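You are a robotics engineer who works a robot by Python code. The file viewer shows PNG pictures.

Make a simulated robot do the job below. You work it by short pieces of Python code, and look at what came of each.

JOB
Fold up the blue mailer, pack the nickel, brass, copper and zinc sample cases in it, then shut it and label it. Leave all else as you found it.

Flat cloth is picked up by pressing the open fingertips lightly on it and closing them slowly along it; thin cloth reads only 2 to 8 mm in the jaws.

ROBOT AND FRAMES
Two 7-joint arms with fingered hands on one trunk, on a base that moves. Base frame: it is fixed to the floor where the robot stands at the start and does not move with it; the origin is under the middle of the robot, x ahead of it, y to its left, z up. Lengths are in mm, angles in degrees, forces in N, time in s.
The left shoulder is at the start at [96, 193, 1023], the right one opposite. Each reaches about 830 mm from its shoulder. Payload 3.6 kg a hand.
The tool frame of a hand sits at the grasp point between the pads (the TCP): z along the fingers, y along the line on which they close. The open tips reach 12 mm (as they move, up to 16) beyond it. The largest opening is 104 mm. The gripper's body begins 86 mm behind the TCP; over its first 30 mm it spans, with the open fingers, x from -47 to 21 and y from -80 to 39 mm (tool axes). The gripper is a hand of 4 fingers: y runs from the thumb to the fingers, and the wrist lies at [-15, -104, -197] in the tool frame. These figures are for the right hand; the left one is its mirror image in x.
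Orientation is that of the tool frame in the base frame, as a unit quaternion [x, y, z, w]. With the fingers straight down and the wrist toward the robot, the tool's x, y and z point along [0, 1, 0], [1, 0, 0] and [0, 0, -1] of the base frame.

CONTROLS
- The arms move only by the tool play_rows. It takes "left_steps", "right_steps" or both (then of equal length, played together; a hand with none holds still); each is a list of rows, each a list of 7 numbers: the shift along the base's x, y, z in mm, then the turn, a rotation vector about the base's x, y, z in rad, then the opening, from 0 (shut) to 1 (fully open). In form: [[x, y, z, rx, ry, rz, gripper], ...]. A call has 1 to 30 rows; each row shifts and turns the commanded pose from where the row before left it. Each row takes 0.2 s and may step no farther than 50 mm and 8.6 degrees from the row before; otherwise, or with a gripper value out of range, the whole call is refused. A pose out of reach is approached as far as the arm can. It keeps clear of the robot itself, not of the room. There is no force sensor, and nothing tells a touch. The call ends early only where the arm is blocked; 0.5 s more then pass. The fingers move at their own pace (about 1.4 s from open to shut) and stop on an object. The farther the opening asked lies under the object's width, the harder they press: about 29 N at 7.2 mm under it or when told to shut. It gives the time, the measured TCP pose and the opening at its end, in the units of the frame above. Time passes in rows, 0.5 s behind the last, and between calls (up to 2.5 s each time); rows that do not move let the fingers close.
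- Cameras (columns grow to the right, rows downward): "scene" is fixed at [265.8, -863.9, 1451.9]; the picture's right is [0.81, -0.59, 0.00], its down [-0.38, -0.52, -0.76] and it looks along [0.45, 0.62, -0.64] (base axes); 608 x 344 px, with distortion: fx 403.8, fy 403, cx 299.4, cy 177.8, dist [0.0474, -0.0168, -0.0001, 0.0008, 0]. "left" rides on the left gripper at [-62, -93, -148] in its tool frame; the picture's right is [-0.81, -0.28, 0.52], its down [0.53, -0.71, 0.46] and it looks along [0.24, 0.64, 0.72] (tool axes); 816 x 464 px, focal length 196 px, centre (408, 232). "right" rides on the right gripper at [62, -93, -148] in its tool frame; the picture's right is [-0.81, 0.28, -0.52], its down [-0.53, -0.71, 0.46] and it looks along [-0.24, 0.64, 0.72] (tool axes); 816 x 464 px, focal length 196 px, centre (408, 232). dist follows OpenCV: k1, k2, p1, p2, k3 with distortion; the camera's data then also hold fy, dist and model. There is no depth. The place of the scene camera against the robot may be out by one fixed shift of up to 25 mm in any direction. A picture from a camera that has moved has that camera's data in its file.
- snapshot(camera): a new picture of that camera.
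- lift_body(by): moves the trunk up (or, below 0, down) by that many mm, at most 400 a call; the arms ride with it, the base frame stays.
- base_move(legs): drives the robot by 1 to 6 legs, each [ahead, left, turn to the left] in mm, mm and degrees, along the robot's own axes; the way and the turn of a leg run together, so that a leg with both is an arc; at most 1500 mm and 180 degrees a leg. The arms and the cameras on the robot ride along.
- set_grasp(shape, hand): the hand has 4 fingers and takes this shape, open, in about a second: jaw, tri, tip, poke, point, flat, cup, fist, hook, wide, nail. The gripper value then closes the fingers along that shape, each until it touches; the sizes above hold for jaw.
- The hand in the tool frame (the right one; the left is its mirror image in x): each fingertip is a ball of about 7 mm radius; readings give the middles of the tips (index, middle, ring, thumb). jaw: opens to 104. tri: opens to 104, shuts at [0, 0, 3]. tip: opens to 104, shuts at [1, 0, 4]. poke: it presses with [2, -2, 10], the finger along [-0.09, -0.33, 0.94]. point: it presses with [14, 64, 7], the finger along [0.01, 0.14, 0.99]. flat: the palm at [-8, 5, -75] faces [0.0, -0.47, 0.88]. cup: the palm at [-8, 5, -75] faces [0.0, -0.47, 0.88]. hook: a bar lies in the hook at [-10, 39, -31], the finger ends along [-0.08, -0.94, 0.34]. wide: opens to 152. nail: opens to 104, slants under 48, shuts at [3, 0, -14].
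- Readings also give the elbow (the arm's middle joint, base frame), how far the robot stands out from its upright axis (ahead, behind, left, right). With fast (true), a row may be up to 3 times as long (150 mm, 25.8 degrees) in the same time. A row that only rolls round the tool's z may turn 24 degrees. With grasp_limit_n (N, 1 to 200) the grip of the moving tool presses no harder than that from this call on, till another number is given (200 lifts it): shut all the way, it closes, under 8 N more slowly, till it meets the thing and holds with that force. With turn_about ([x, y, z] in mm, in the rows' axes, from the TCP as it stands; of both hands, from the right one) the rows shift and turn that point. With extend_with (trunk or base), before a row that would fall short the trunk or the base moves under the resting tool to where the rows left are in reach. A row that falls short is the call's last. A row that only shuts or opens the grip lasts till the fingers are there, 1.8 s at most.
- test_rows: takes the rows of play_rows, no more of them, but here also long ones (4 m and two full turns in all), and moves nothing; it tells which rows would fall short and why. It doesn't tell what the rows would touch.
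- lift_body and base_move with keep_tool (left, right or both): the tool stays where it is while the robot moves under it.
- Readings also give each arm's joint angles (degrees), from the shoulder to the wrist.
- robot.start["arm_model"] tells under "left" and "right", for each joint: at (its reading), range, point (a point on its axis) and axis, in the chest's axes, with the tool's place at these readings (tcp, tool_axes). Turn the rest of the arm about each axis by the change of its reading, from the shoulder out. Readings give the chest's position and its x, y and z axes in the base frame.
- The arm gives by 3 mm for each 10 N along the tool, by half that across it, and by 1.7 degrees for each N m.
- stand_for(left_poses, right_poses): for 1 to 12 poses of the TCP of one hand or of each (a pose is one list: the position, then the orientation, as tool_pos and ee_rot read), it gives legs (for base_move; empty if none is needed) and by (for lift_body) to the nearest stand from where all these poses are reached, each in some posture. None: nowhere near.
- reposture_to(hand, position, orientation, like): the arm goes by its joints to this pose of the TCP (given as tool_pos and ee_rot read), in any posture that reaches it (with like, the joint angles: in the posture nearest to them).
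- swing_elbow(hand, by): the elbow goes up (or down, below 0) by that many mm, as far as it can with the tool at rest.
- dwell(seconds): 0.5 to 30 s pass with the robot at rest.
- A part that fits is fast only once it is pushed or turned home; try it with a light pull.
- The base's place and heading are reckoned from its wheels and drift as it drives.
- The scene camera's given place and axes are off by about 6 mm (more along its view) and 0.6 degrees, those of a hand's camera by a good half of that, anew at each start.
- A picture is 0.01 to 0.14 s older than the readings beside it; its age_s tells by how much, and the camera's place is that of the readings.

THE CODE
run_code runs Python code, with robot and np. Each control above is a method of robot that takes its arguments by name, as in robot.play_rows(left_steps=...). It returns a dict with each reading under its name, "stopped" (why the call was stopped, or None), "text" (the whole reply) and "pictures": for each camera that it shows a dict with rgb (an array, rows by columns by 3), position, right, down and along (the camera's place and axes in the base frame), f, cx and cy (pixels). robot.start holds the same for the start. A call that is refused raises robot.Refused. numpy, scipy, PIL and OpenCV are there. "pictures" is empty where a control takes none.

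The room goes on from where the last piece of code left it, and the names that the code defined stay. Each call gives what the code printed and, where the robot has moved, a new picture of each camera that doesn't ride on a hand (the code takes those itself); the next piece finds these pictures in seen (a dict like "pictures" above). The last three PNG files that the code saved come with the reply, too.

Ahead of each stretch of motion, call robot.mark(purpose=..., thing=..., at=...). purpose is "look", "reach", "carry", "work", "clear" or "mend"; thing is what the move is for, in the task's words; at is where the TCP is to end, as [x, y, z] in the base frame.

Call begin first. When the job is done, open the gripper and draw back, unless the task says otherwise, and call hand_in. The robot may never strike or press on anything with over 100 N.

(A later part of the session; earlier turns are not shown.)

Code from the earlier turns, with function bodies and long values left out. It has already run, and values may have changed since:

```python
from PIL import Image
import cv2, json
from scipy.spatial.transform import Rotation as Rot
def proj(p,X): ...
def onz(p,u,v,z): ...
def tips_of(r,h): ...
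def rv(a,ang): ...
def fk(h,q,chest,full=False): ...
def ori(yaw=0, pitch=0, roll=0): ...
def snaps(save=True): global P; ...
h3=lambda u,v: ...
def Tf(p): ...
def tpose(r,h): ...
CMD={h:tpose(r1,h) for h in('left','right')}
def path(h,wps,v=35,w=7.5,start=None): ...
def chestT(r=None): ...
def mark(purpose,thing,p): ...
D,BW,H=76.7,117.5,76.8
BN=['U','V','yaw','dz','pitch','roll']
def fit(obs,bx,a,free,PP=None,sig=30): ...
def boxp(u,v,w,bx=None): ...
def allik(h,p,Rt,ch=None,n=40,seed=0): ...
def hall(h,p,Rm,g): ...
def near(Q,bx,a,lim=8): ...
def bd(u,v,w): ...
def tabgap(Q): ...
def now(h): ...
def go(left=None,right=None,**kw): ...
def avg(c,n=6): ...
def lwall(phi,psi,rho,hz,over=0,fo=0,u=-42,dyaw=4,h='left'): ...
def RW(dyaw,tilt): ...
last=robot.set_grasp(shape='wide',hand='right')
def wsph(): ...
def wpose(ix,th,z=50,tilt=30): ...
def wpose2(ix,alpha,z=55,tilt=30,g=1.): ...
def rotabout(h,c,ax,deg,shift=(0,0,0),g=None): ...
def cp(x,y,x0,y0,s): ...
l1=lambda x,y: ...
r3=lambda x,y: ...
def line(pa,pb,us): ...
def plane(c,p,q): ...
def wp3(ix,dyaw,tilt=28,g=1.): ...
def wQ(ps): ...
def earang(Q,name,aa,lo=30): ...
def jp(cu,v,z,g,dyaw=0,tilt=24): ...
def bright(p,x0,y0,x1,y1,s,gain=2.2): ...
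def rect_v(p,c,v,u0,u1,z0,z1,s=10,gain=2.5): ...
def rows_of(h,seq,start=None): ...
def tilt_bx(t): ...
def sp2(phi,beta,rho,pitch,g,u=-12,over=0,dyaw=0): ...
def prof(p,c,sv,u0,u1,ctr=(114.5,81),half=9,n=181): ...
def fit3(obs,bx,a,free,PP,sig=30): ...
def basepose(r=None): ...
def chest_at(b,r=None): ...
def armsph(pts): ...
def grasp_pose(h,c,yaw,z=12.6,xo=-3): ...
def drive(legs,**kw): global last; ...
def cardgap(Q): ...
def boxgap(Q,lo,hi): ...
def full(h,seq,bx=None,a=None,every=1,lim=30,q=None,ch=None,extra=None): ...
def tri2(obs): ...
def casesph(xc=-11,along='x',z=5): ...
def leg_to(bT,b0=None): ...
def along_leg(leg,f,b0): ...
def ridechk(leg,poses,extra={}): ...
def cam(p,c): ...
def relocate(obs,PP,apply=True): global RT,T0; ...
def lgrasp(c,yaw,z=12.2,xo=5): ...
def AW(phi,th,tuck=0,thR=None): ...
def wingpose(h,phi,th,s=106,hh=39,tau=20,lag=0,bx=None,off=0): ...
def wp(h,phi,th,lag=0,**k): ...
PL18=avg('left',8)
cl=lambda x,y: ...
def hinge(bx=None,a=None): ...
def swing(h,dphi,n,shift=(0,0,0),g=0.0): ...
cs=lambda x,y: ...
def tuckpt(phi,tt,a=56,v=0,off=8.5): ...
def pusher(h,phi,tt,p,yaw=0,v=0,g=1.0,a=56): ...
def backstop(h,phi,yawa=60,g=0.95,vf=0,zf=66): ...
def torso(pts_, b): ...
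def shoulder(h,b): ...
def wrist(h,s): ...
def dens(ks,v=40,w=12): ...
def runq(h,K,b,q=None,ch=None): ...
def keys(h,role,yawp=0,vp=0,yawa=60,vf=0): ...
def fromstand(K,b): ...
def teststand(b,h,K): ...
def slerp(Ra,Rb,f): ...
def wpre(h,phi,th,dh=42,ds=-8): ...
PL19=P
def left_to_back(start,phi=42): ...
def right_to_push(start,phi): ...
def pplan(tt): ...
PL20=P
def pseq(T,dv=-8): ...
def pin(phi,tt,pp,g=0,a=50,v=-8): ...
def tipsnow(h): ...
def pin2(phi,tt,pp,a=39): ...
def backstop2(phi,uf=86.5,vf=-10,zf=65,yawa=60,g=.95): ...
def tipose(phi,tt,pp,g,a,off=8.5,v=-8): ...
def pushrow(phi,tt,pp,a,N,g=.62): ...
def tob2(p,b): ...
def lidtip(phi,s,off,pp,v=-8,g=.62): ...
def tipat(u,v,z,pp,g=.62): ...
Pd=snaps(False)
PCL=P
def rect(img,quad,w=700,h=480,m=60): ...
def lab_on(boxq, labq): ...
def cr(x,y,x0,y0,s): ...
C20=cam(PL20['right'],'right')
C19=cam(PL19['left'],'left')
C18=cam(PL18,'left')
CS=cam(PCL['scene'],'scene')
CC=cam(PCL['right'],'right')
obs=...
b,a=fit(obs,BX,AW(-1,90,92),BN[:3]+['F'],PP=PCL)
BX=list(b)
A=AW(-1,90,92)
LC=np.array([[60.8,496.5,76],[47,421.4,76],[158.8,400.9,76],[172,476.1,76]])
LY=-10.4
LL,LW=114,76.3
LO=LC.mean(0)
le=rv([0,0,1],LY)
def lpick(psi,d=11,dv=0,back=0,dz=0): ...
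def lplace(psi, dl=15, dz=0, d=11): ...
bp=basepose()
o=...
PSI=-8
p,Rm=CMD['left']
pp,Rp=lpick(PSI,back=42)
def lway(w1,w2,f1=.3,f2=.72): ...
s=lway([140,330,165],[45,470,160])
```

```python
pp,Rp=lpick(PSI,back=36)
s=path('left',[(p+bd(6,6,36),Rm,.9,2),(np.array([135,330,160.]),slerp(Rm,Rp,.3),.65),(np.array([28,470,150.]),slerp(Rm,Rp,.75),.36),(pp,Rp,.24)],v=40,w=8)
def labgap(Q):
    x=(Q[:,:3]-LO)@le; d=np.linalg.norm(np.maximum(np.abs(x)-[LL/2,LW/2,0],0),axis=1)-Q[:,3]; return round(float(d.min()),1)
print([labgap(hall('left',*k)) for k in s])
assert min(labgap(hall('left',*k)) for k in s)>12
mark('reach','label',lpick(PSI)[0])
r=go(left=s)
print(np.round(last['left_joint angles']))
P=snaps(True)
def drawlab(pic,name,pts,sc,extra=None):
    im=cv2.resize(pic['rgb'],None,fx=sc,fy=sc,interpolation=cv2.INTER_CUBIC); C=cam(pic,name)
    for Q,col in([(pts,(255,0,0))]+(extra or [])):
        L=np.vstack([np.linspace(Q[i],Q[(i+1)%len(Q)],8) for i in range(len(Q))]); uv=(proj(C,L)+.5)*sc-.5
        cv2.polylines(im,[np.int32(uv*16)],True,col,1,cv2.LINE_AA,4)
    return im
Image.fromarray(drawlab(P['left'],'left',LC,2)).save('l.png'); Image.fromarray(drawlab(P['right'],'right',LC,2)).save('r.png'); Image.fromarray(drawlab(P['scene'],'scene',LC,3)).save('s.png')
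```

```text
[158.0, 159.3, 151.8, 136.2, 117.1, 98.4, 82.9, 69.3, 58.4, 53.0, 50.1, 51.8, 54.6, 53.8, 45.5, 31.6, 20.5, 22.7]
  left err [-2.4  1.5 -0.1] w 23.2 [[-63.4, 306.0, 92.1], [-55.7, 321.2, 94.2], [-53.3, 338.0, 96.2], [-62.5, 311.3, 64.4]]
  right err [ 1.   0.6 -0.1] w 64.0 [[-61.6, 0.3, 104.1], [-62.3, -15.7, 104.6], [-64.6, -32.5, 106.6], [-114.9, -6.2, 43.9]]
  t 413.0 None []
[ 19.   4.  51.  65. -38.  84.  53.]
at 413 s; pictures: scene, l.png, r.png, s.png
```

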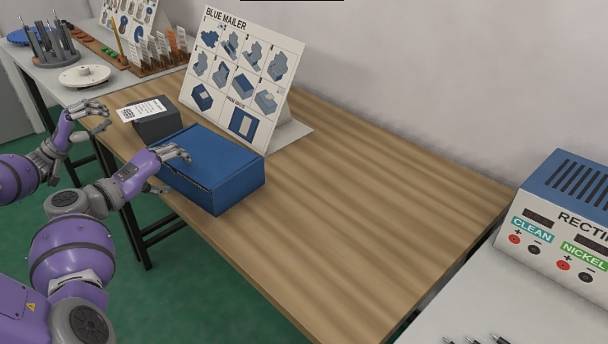

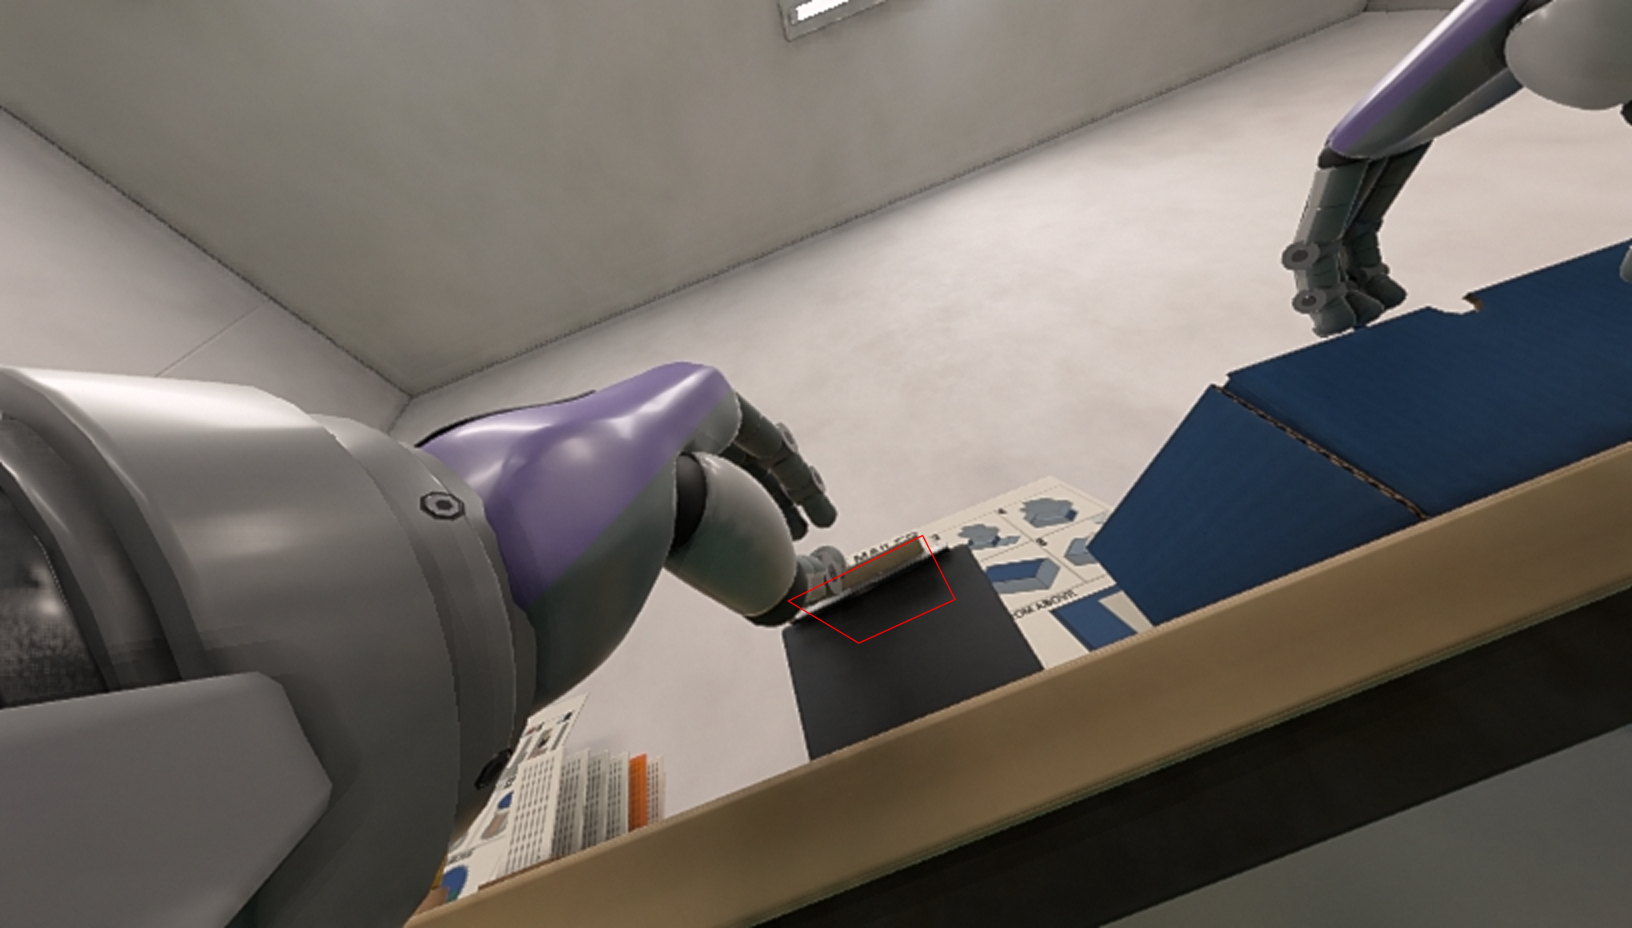

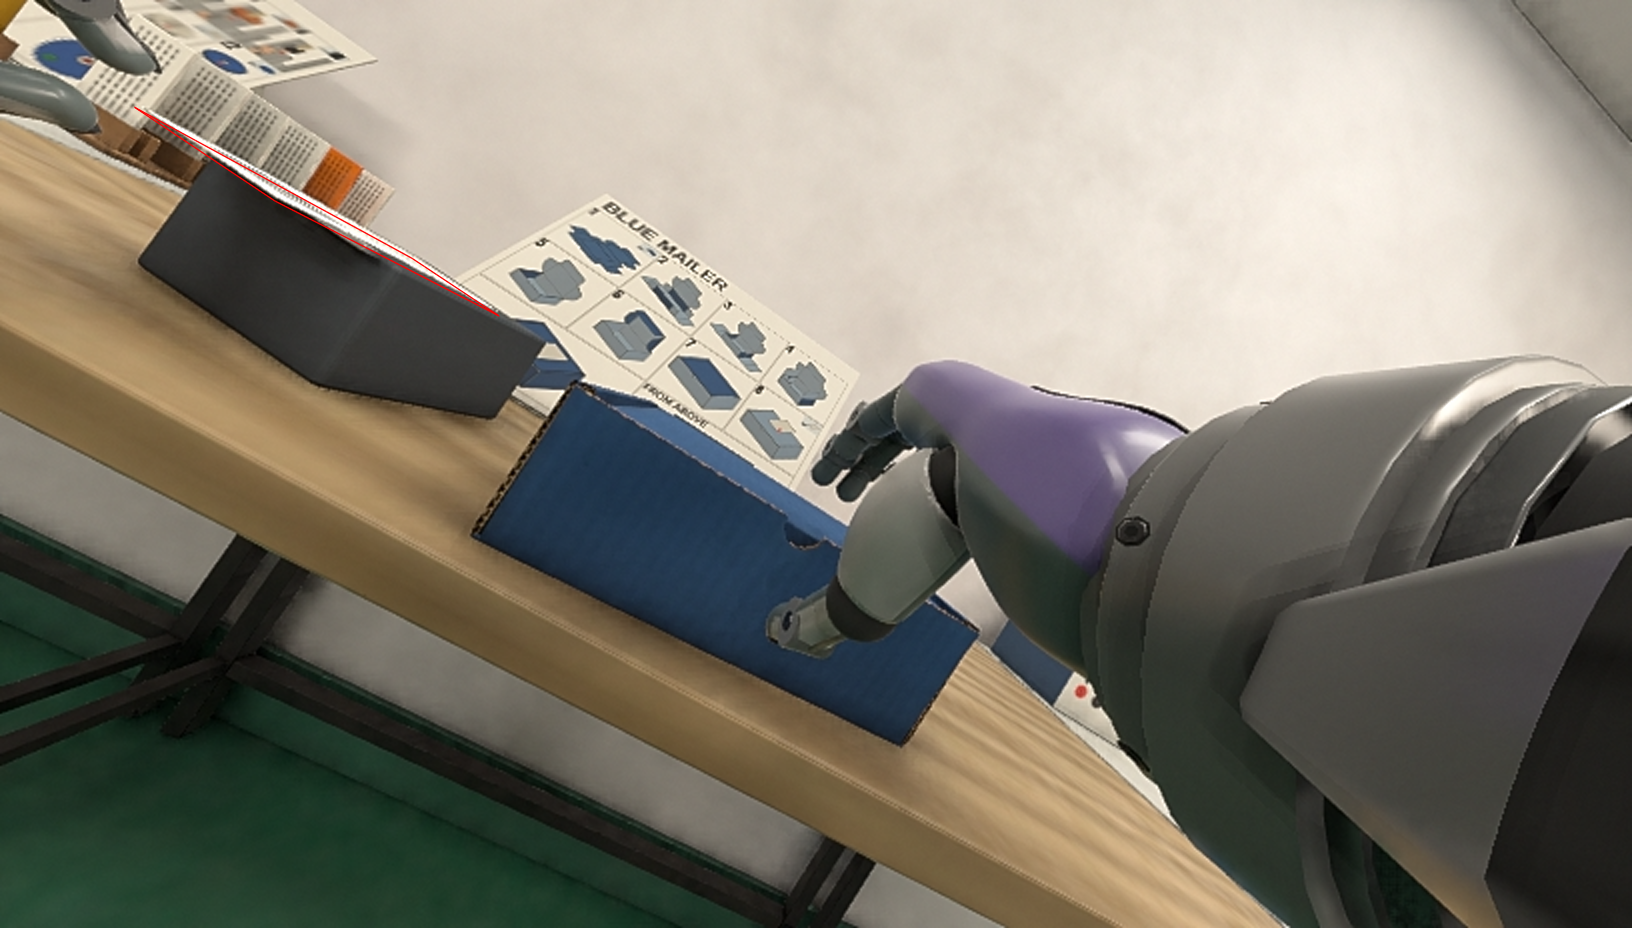

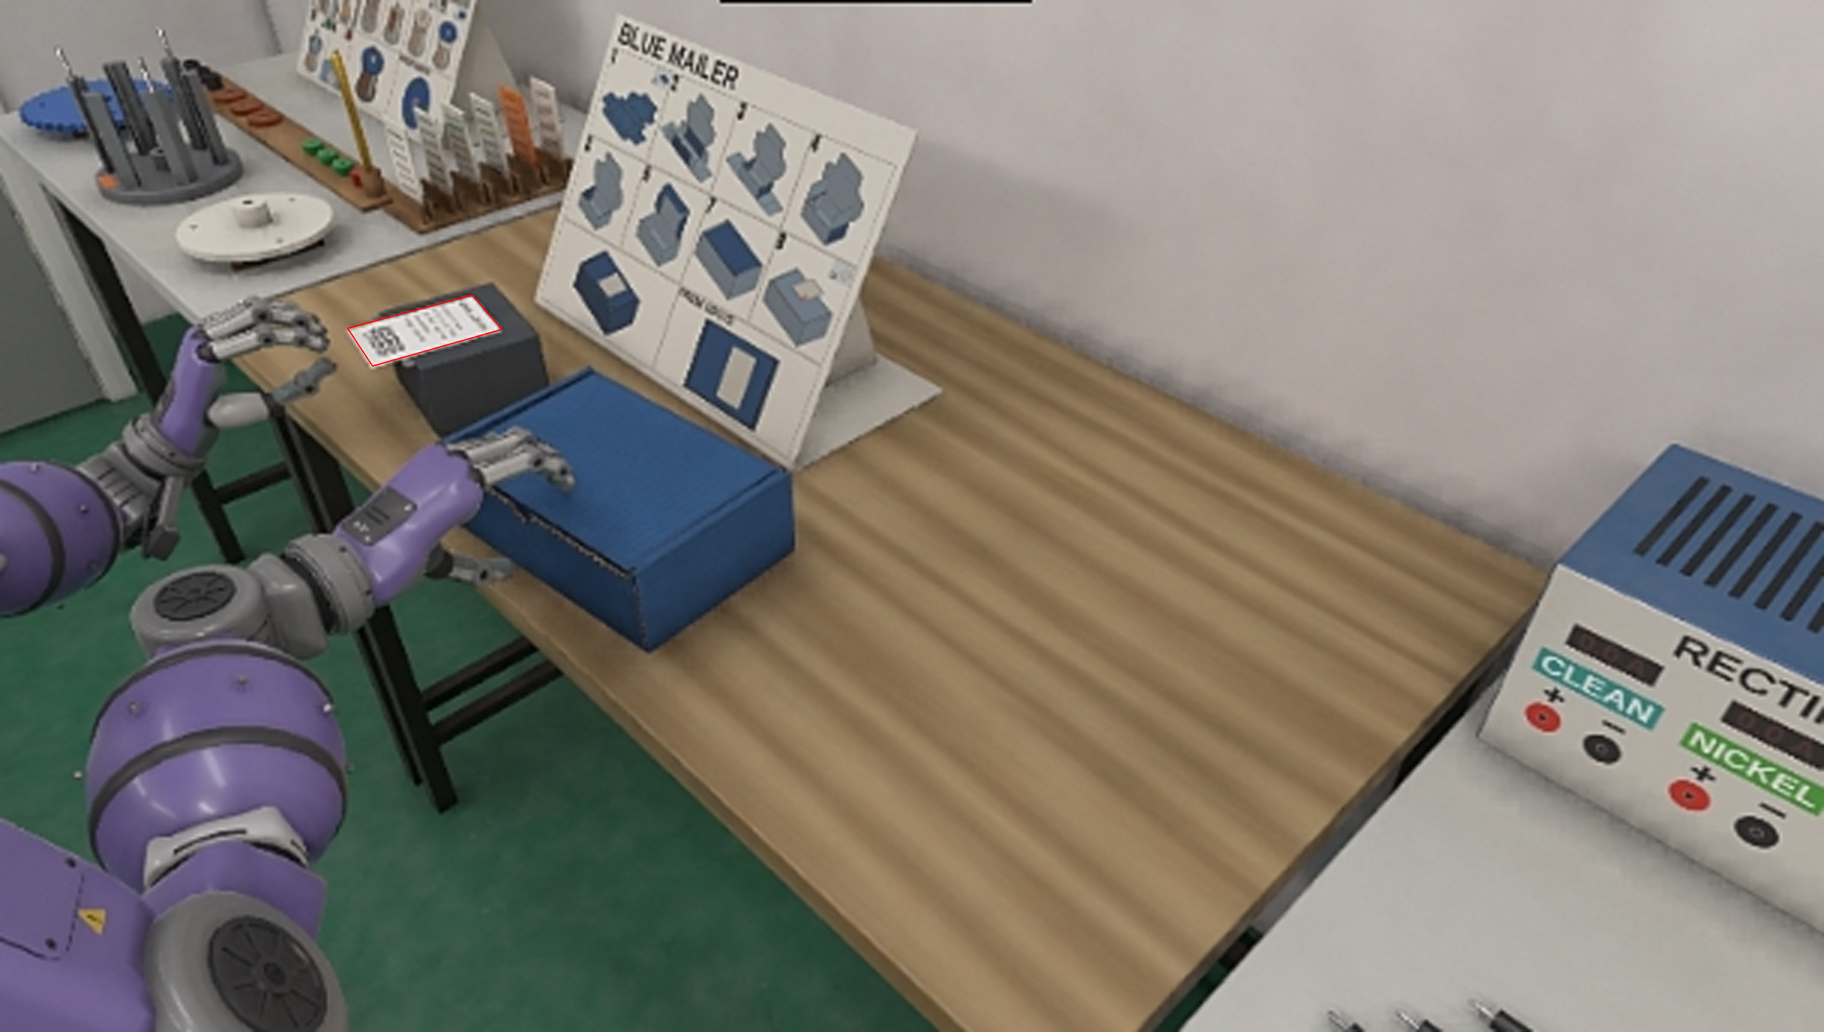

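```python
pm,Rmm=tpose(last,'left'); print(last['left_fingertips'],Rot.from_matrix(CMD['left'][1].T@Rmm).as_rotvec(degrees=True).round(1))
err=pm-CMD['left'][0]
pk,Rk=lpick(PSI,d=12); pk=pk-err*0.7
s=path('left',[(pk,Rk,.2,3)])
mark('reach','label',pk)
r=go(left=s)
pm,Rmm=tpose(last,'left'); print(((Tf(tips_of(last,'left'))-LO)@le+[LL/2,0,0]).round(1))
P=snaps(True)
Image.fromarray(drawlab(P['left'],'left',LC,2)).save('l.png'); Image.fromarray(bright(P['right'],40,20,280,190,6,1.1)).save('r.png'); Image.fromarray(bright(P['scene'],70,75,200,150,10,1.1)).save('s.png')
```

```text
[[-6.2, 16.2, 2.7], [10.8, 18.3, 3.8], [27.2, 20.2, -0.6], [-1.1, -11.5, 1.3]] [-0.3  0.5  0.1]
  left err [ 0.9 -0.7 -0.3] w 21.3 [[-24.4, 288.7, 89.5], [-17.4, 303.7, 92.3], [-13.0, 319.7, 94.6], [-24.3, 294.0, 62.8]]
  right err [ 0.8  0.7 -0.3] w 64.0 [[-61.8, 0.3, 103.9], [-62.5, -15.7, 104.4], [-64.8, -32.5, 106.4], [-115.1, -6.2, 43.7]]
  t 414.1 None []
[[ 13.7  -6.5  13.5]
 [ 16.4   9.9  16.3]
 [ 16.3  26.5  18.6]
 [ 12.3  -1.3 -13.2]]
at 414 s; pictures: scene, l.png, r.png, s.png
```

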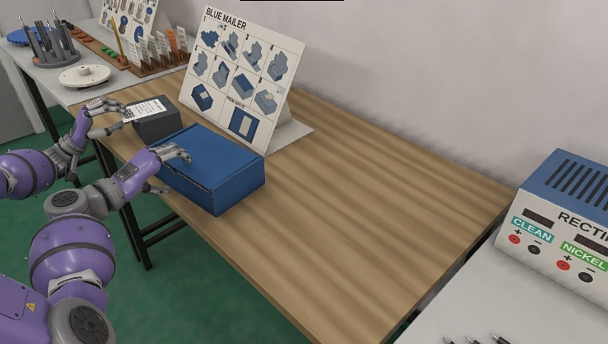

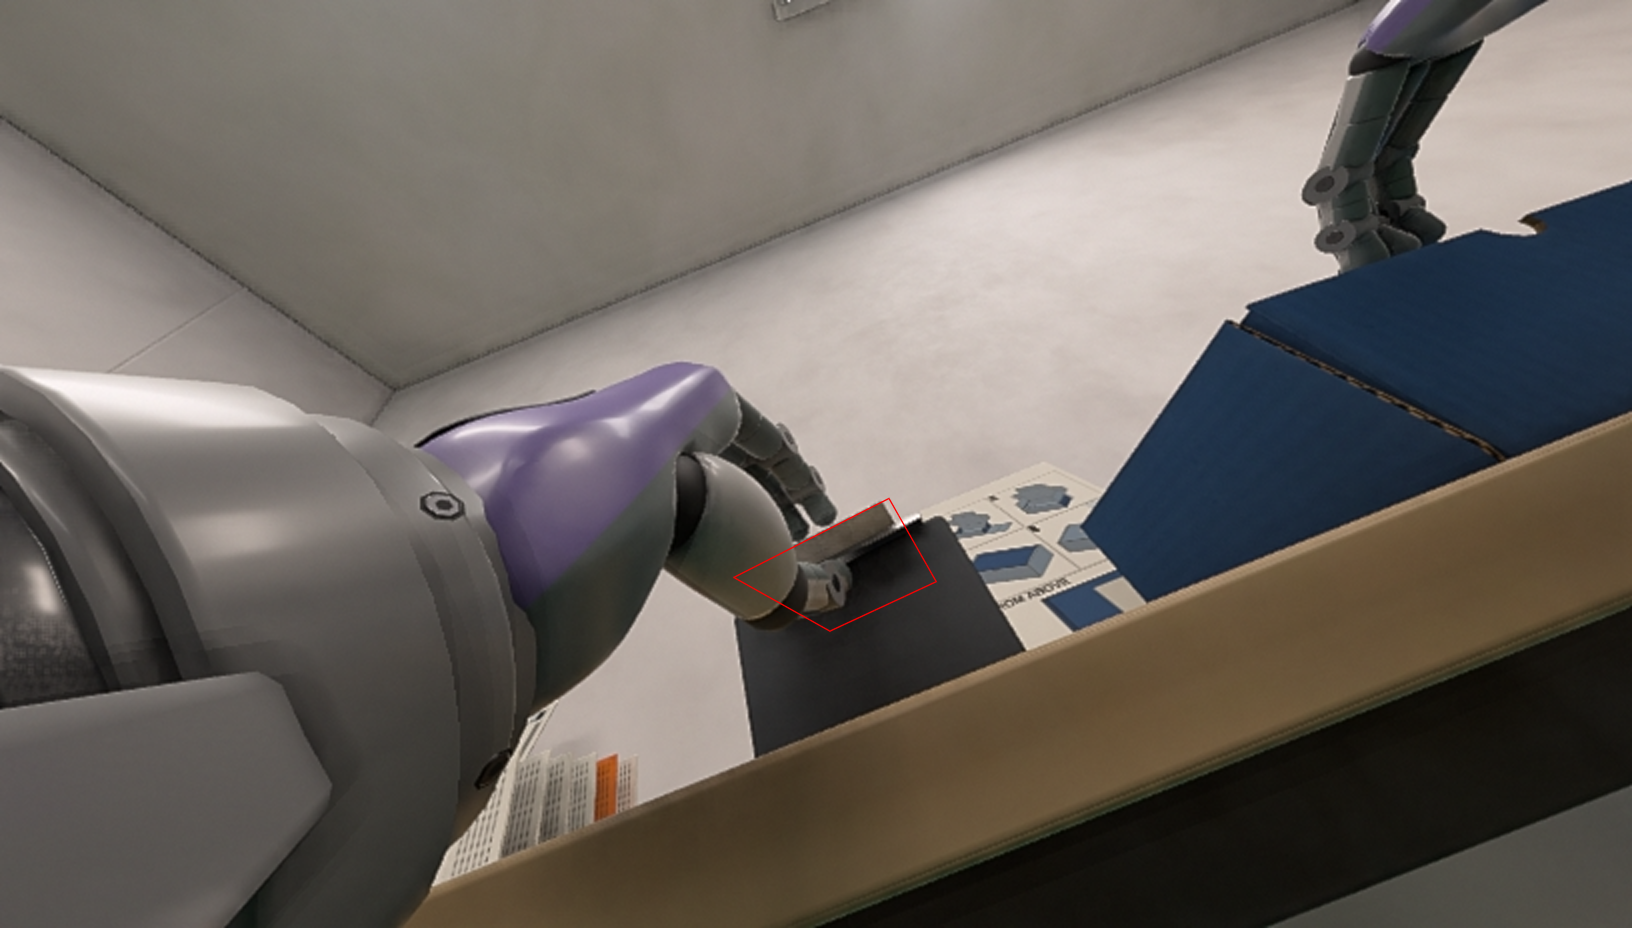

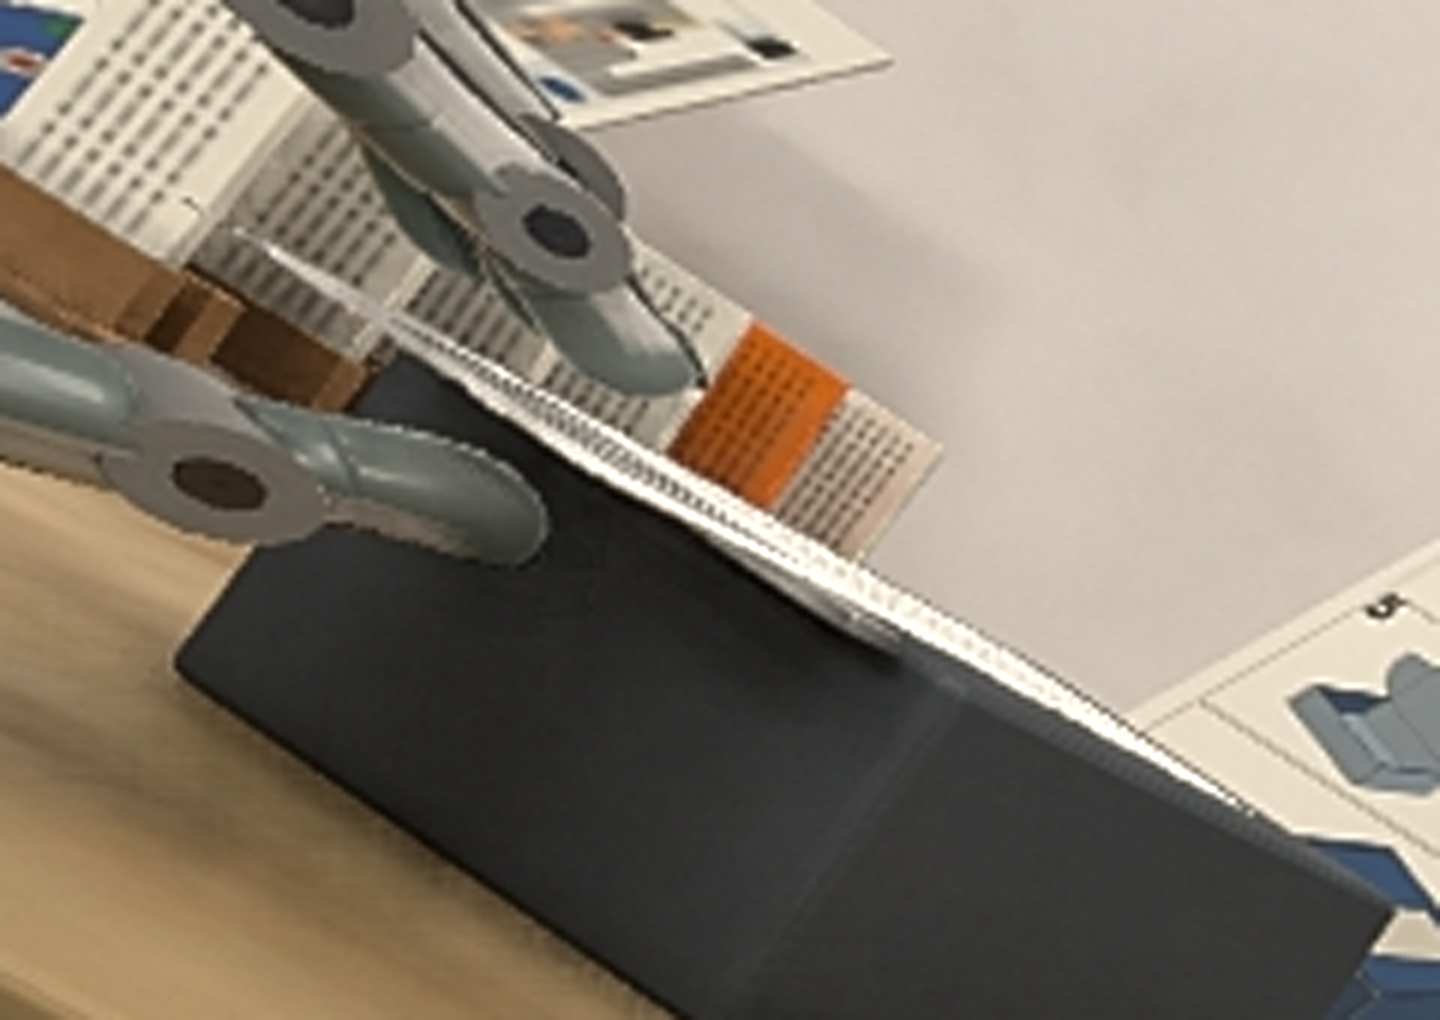

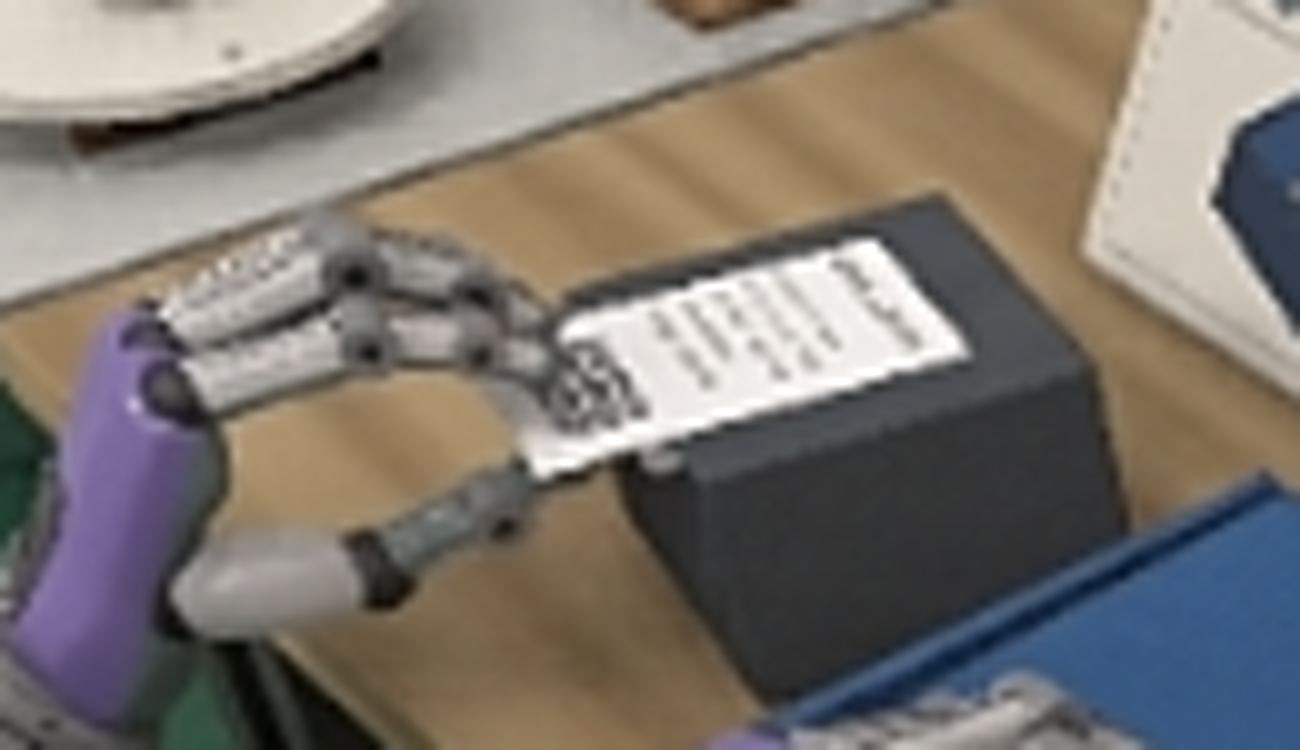

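```python
mark('reach','label',CMD['left'][0])
r=go(left=[(*CMD['left'],0.0)]*3,grasp_limit_n=15)
print(last['left_fingertips']); print(((Tf(tips_of(last,'left'))-LO)@le+[LL/2,0,0]).round(1))
P=snaps(True)
Image.fromarray(drawlab(P['left'],'left',LC,2)).save('l.png'); Image.fromarray(bright(P['right'],40,20,280,190,6,1.1)).save('r.png'); Image.fromarray(bright(P['scene'],70,75,200,150,10,1.1)).save('s.png')
```

```text
left err [ 0.6 -0.9  0. ] w 0.0 [[-23.5, 287.8, 81.5], [-16.8, 302.6, 81.9], [-13.0, 319.8, 81.4], [-22.9, 293.6, 69.6]]
  right err [ 0.8  0.5 -0.3] w 64.0 [[-61.7, 0.2, 103.9], [-62.4, -15.8, 104.4], [-64.7, -32.6, 106.4], [-115.1, -6.3, 43.7]]
  t 415.6 None []
[[-5.8, 5.4, 3.9], [10.4, 5.8, 4.1], [27.7, 5.2, 0.7], [-0.3, -6.5, 2.1]]
[[14.8 -7.1  5.5]
 [17.3  8.9  5.9]
 [16.3 26.5  5.4]
 [13.8 -1.3 -6.4]]
at 416 s; pictures: scene, l.png, r.png, s.png
```

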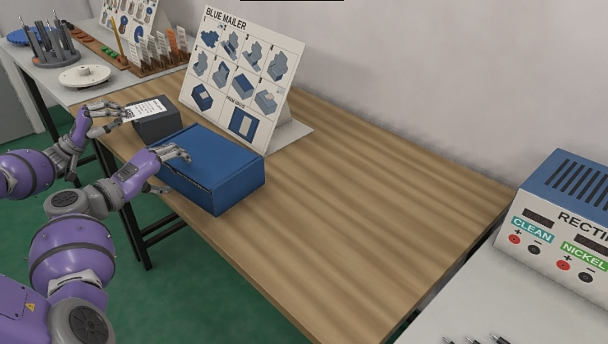

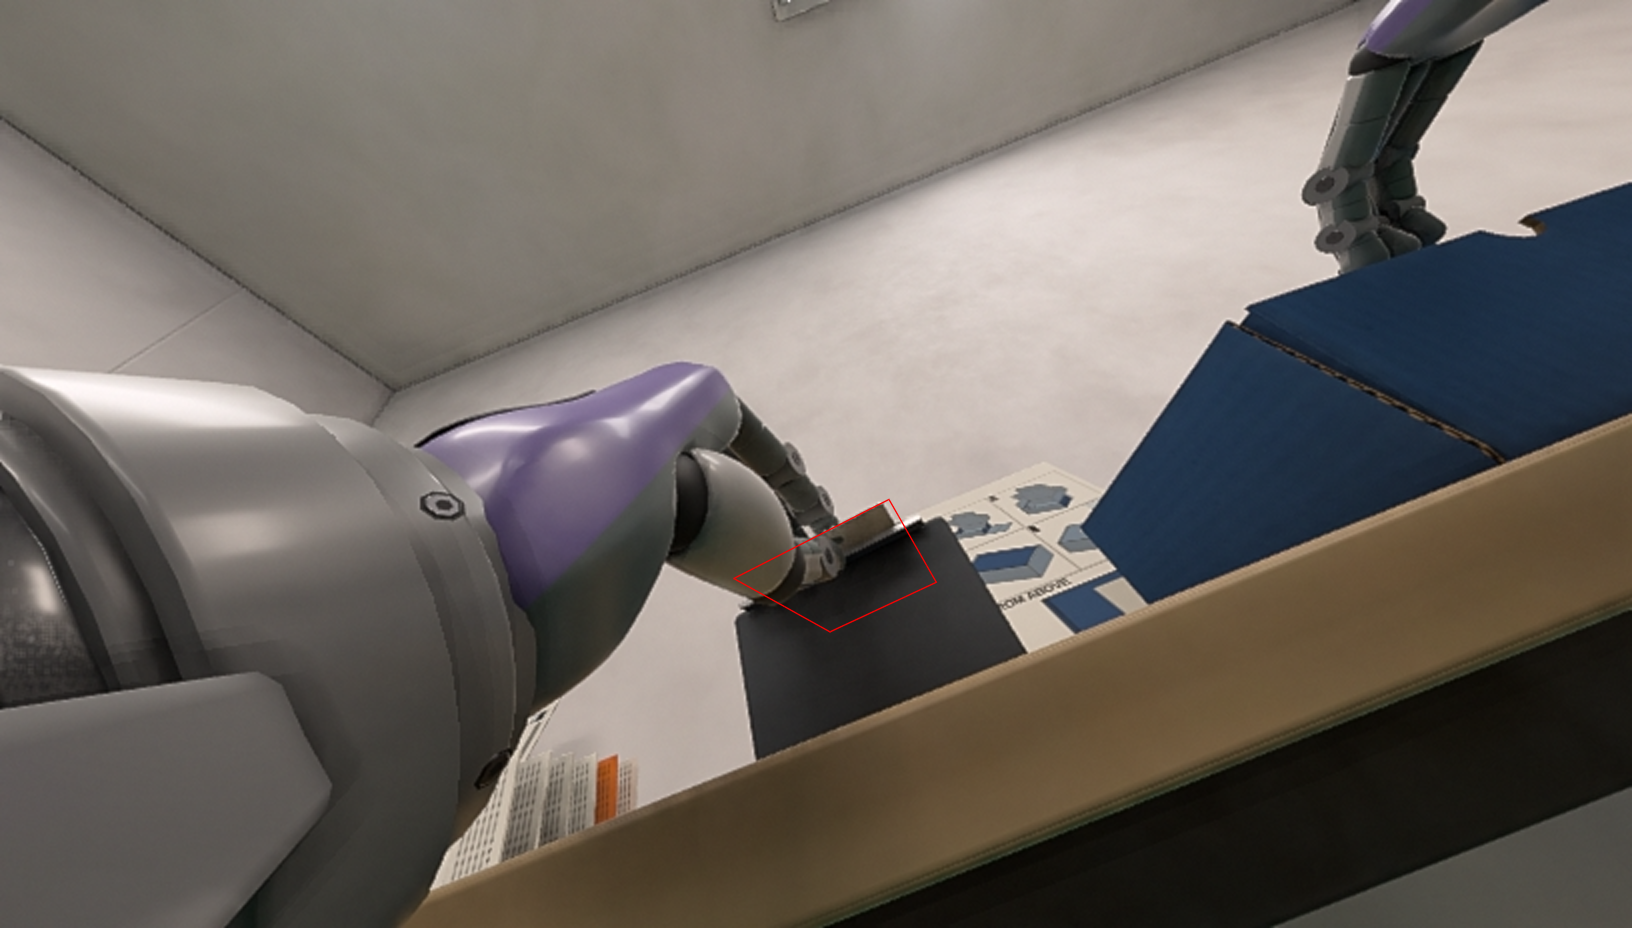

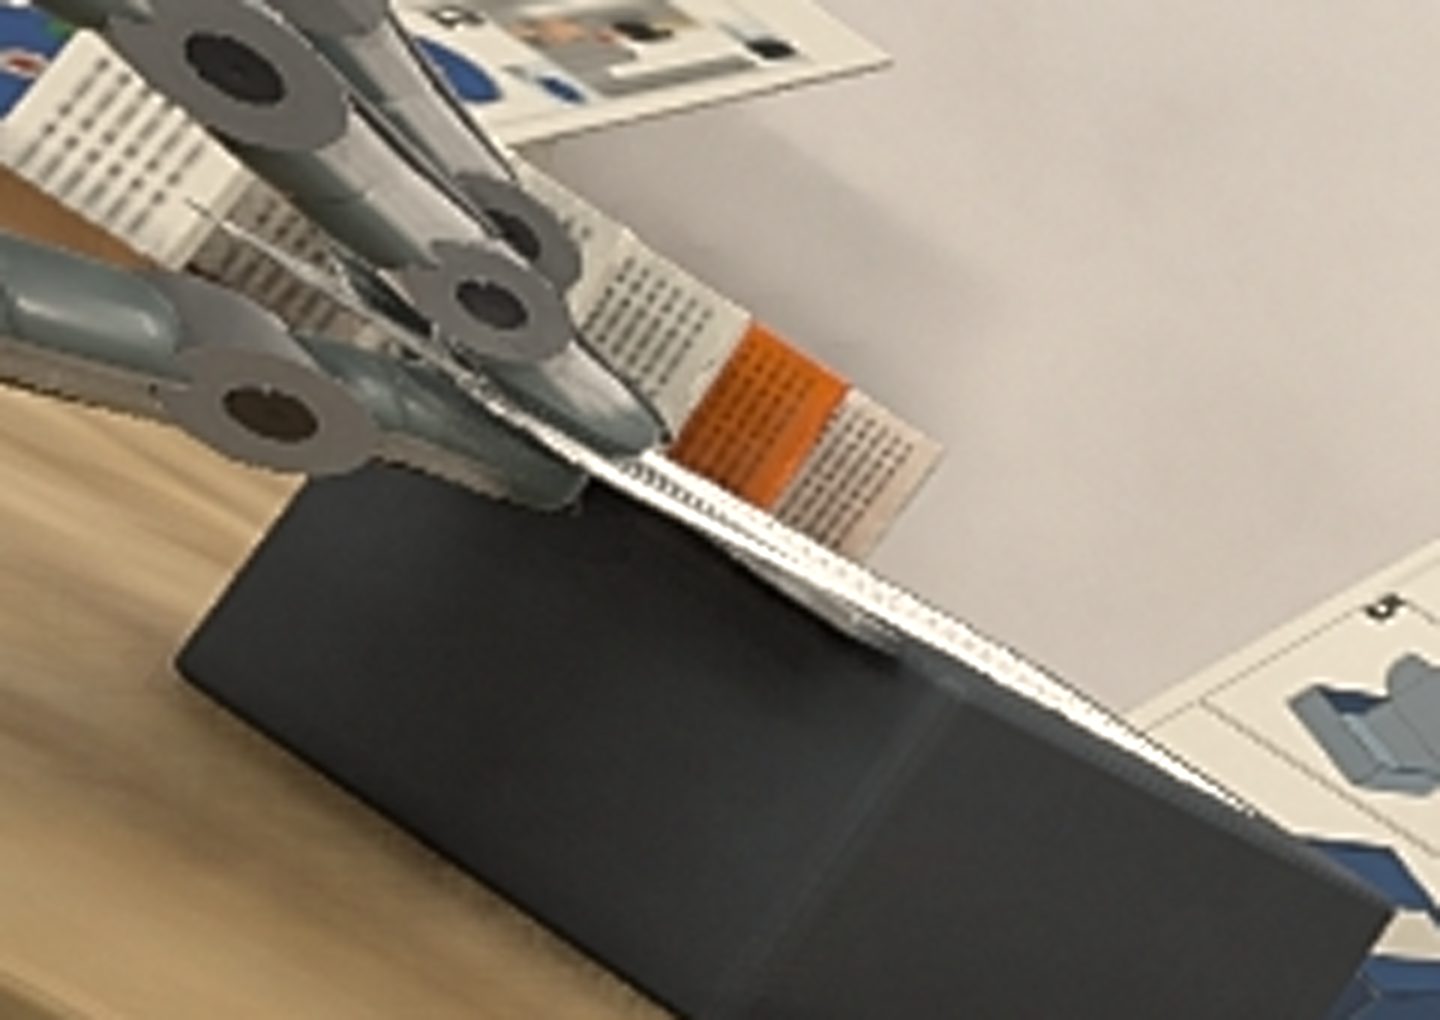

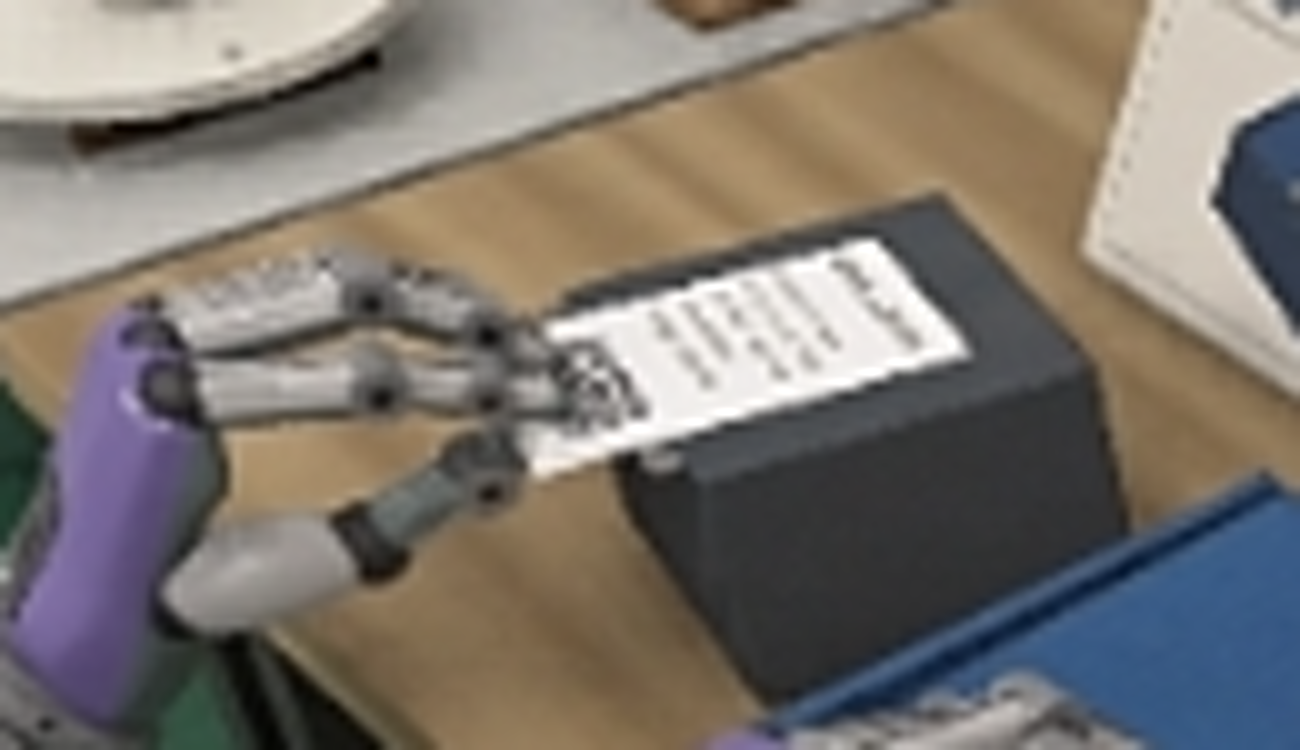

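```python
pg,Rg=tpose(last,'left'); LH=(LC-pg)@Rg   # label corners in the tool frame
p,Rm=CMD['left']
s=path('left',[(p+le@[-14,0,2],Rm,0,2),(p+le@[-38,0,14],Rm,0,2),(p+le@[-50,-6,42],Rm,0,2)])
mark('carry','label',lplace(PSI)[0])
r=go(left=s)
print(last['left_fingertips'])
def labnow(): pm,Rmm=tpose(last,'left'); return pm+LH@Rmm.T
P=snaps(True)
Image.fromarray(drawlab(P['left'],'left',labnow(),2)).save('l.png'); Image.fromarray(drawlab(P['right'],'right',labnow(),2)).save('r.png'); Image.fromarray(drawlab(P['scene'],'scene',labnow(),6)[300:1000,300:1400]).save('s.png')
```

```text
left err [-1.7 -0.3  0. ] w 0.0 [[-75.9, 294.9, 122.2], [-68.9, 311.7, 123.3], [-66.1, 328.0, 120.1], [-75.0, 301.4, 112.4]]
  right err [ 0.7  0.6 -0.2] w 64.0 [[-61.9, 0.3, 104.0], [-62.6, -15.7, 104.5], [-64.9, -32.5, 106.5], [-115.2, -6.2, 43.8]]
  t 417.2 None []
[[-7.0, 4.1, 4.0], [11.2, 5.2, 3.8], [27.2, 1.9, -0.1], [-0.7, -5.7, 2.3]]
at 417 s; pictures: scene, l.png, r.png, s.png
```

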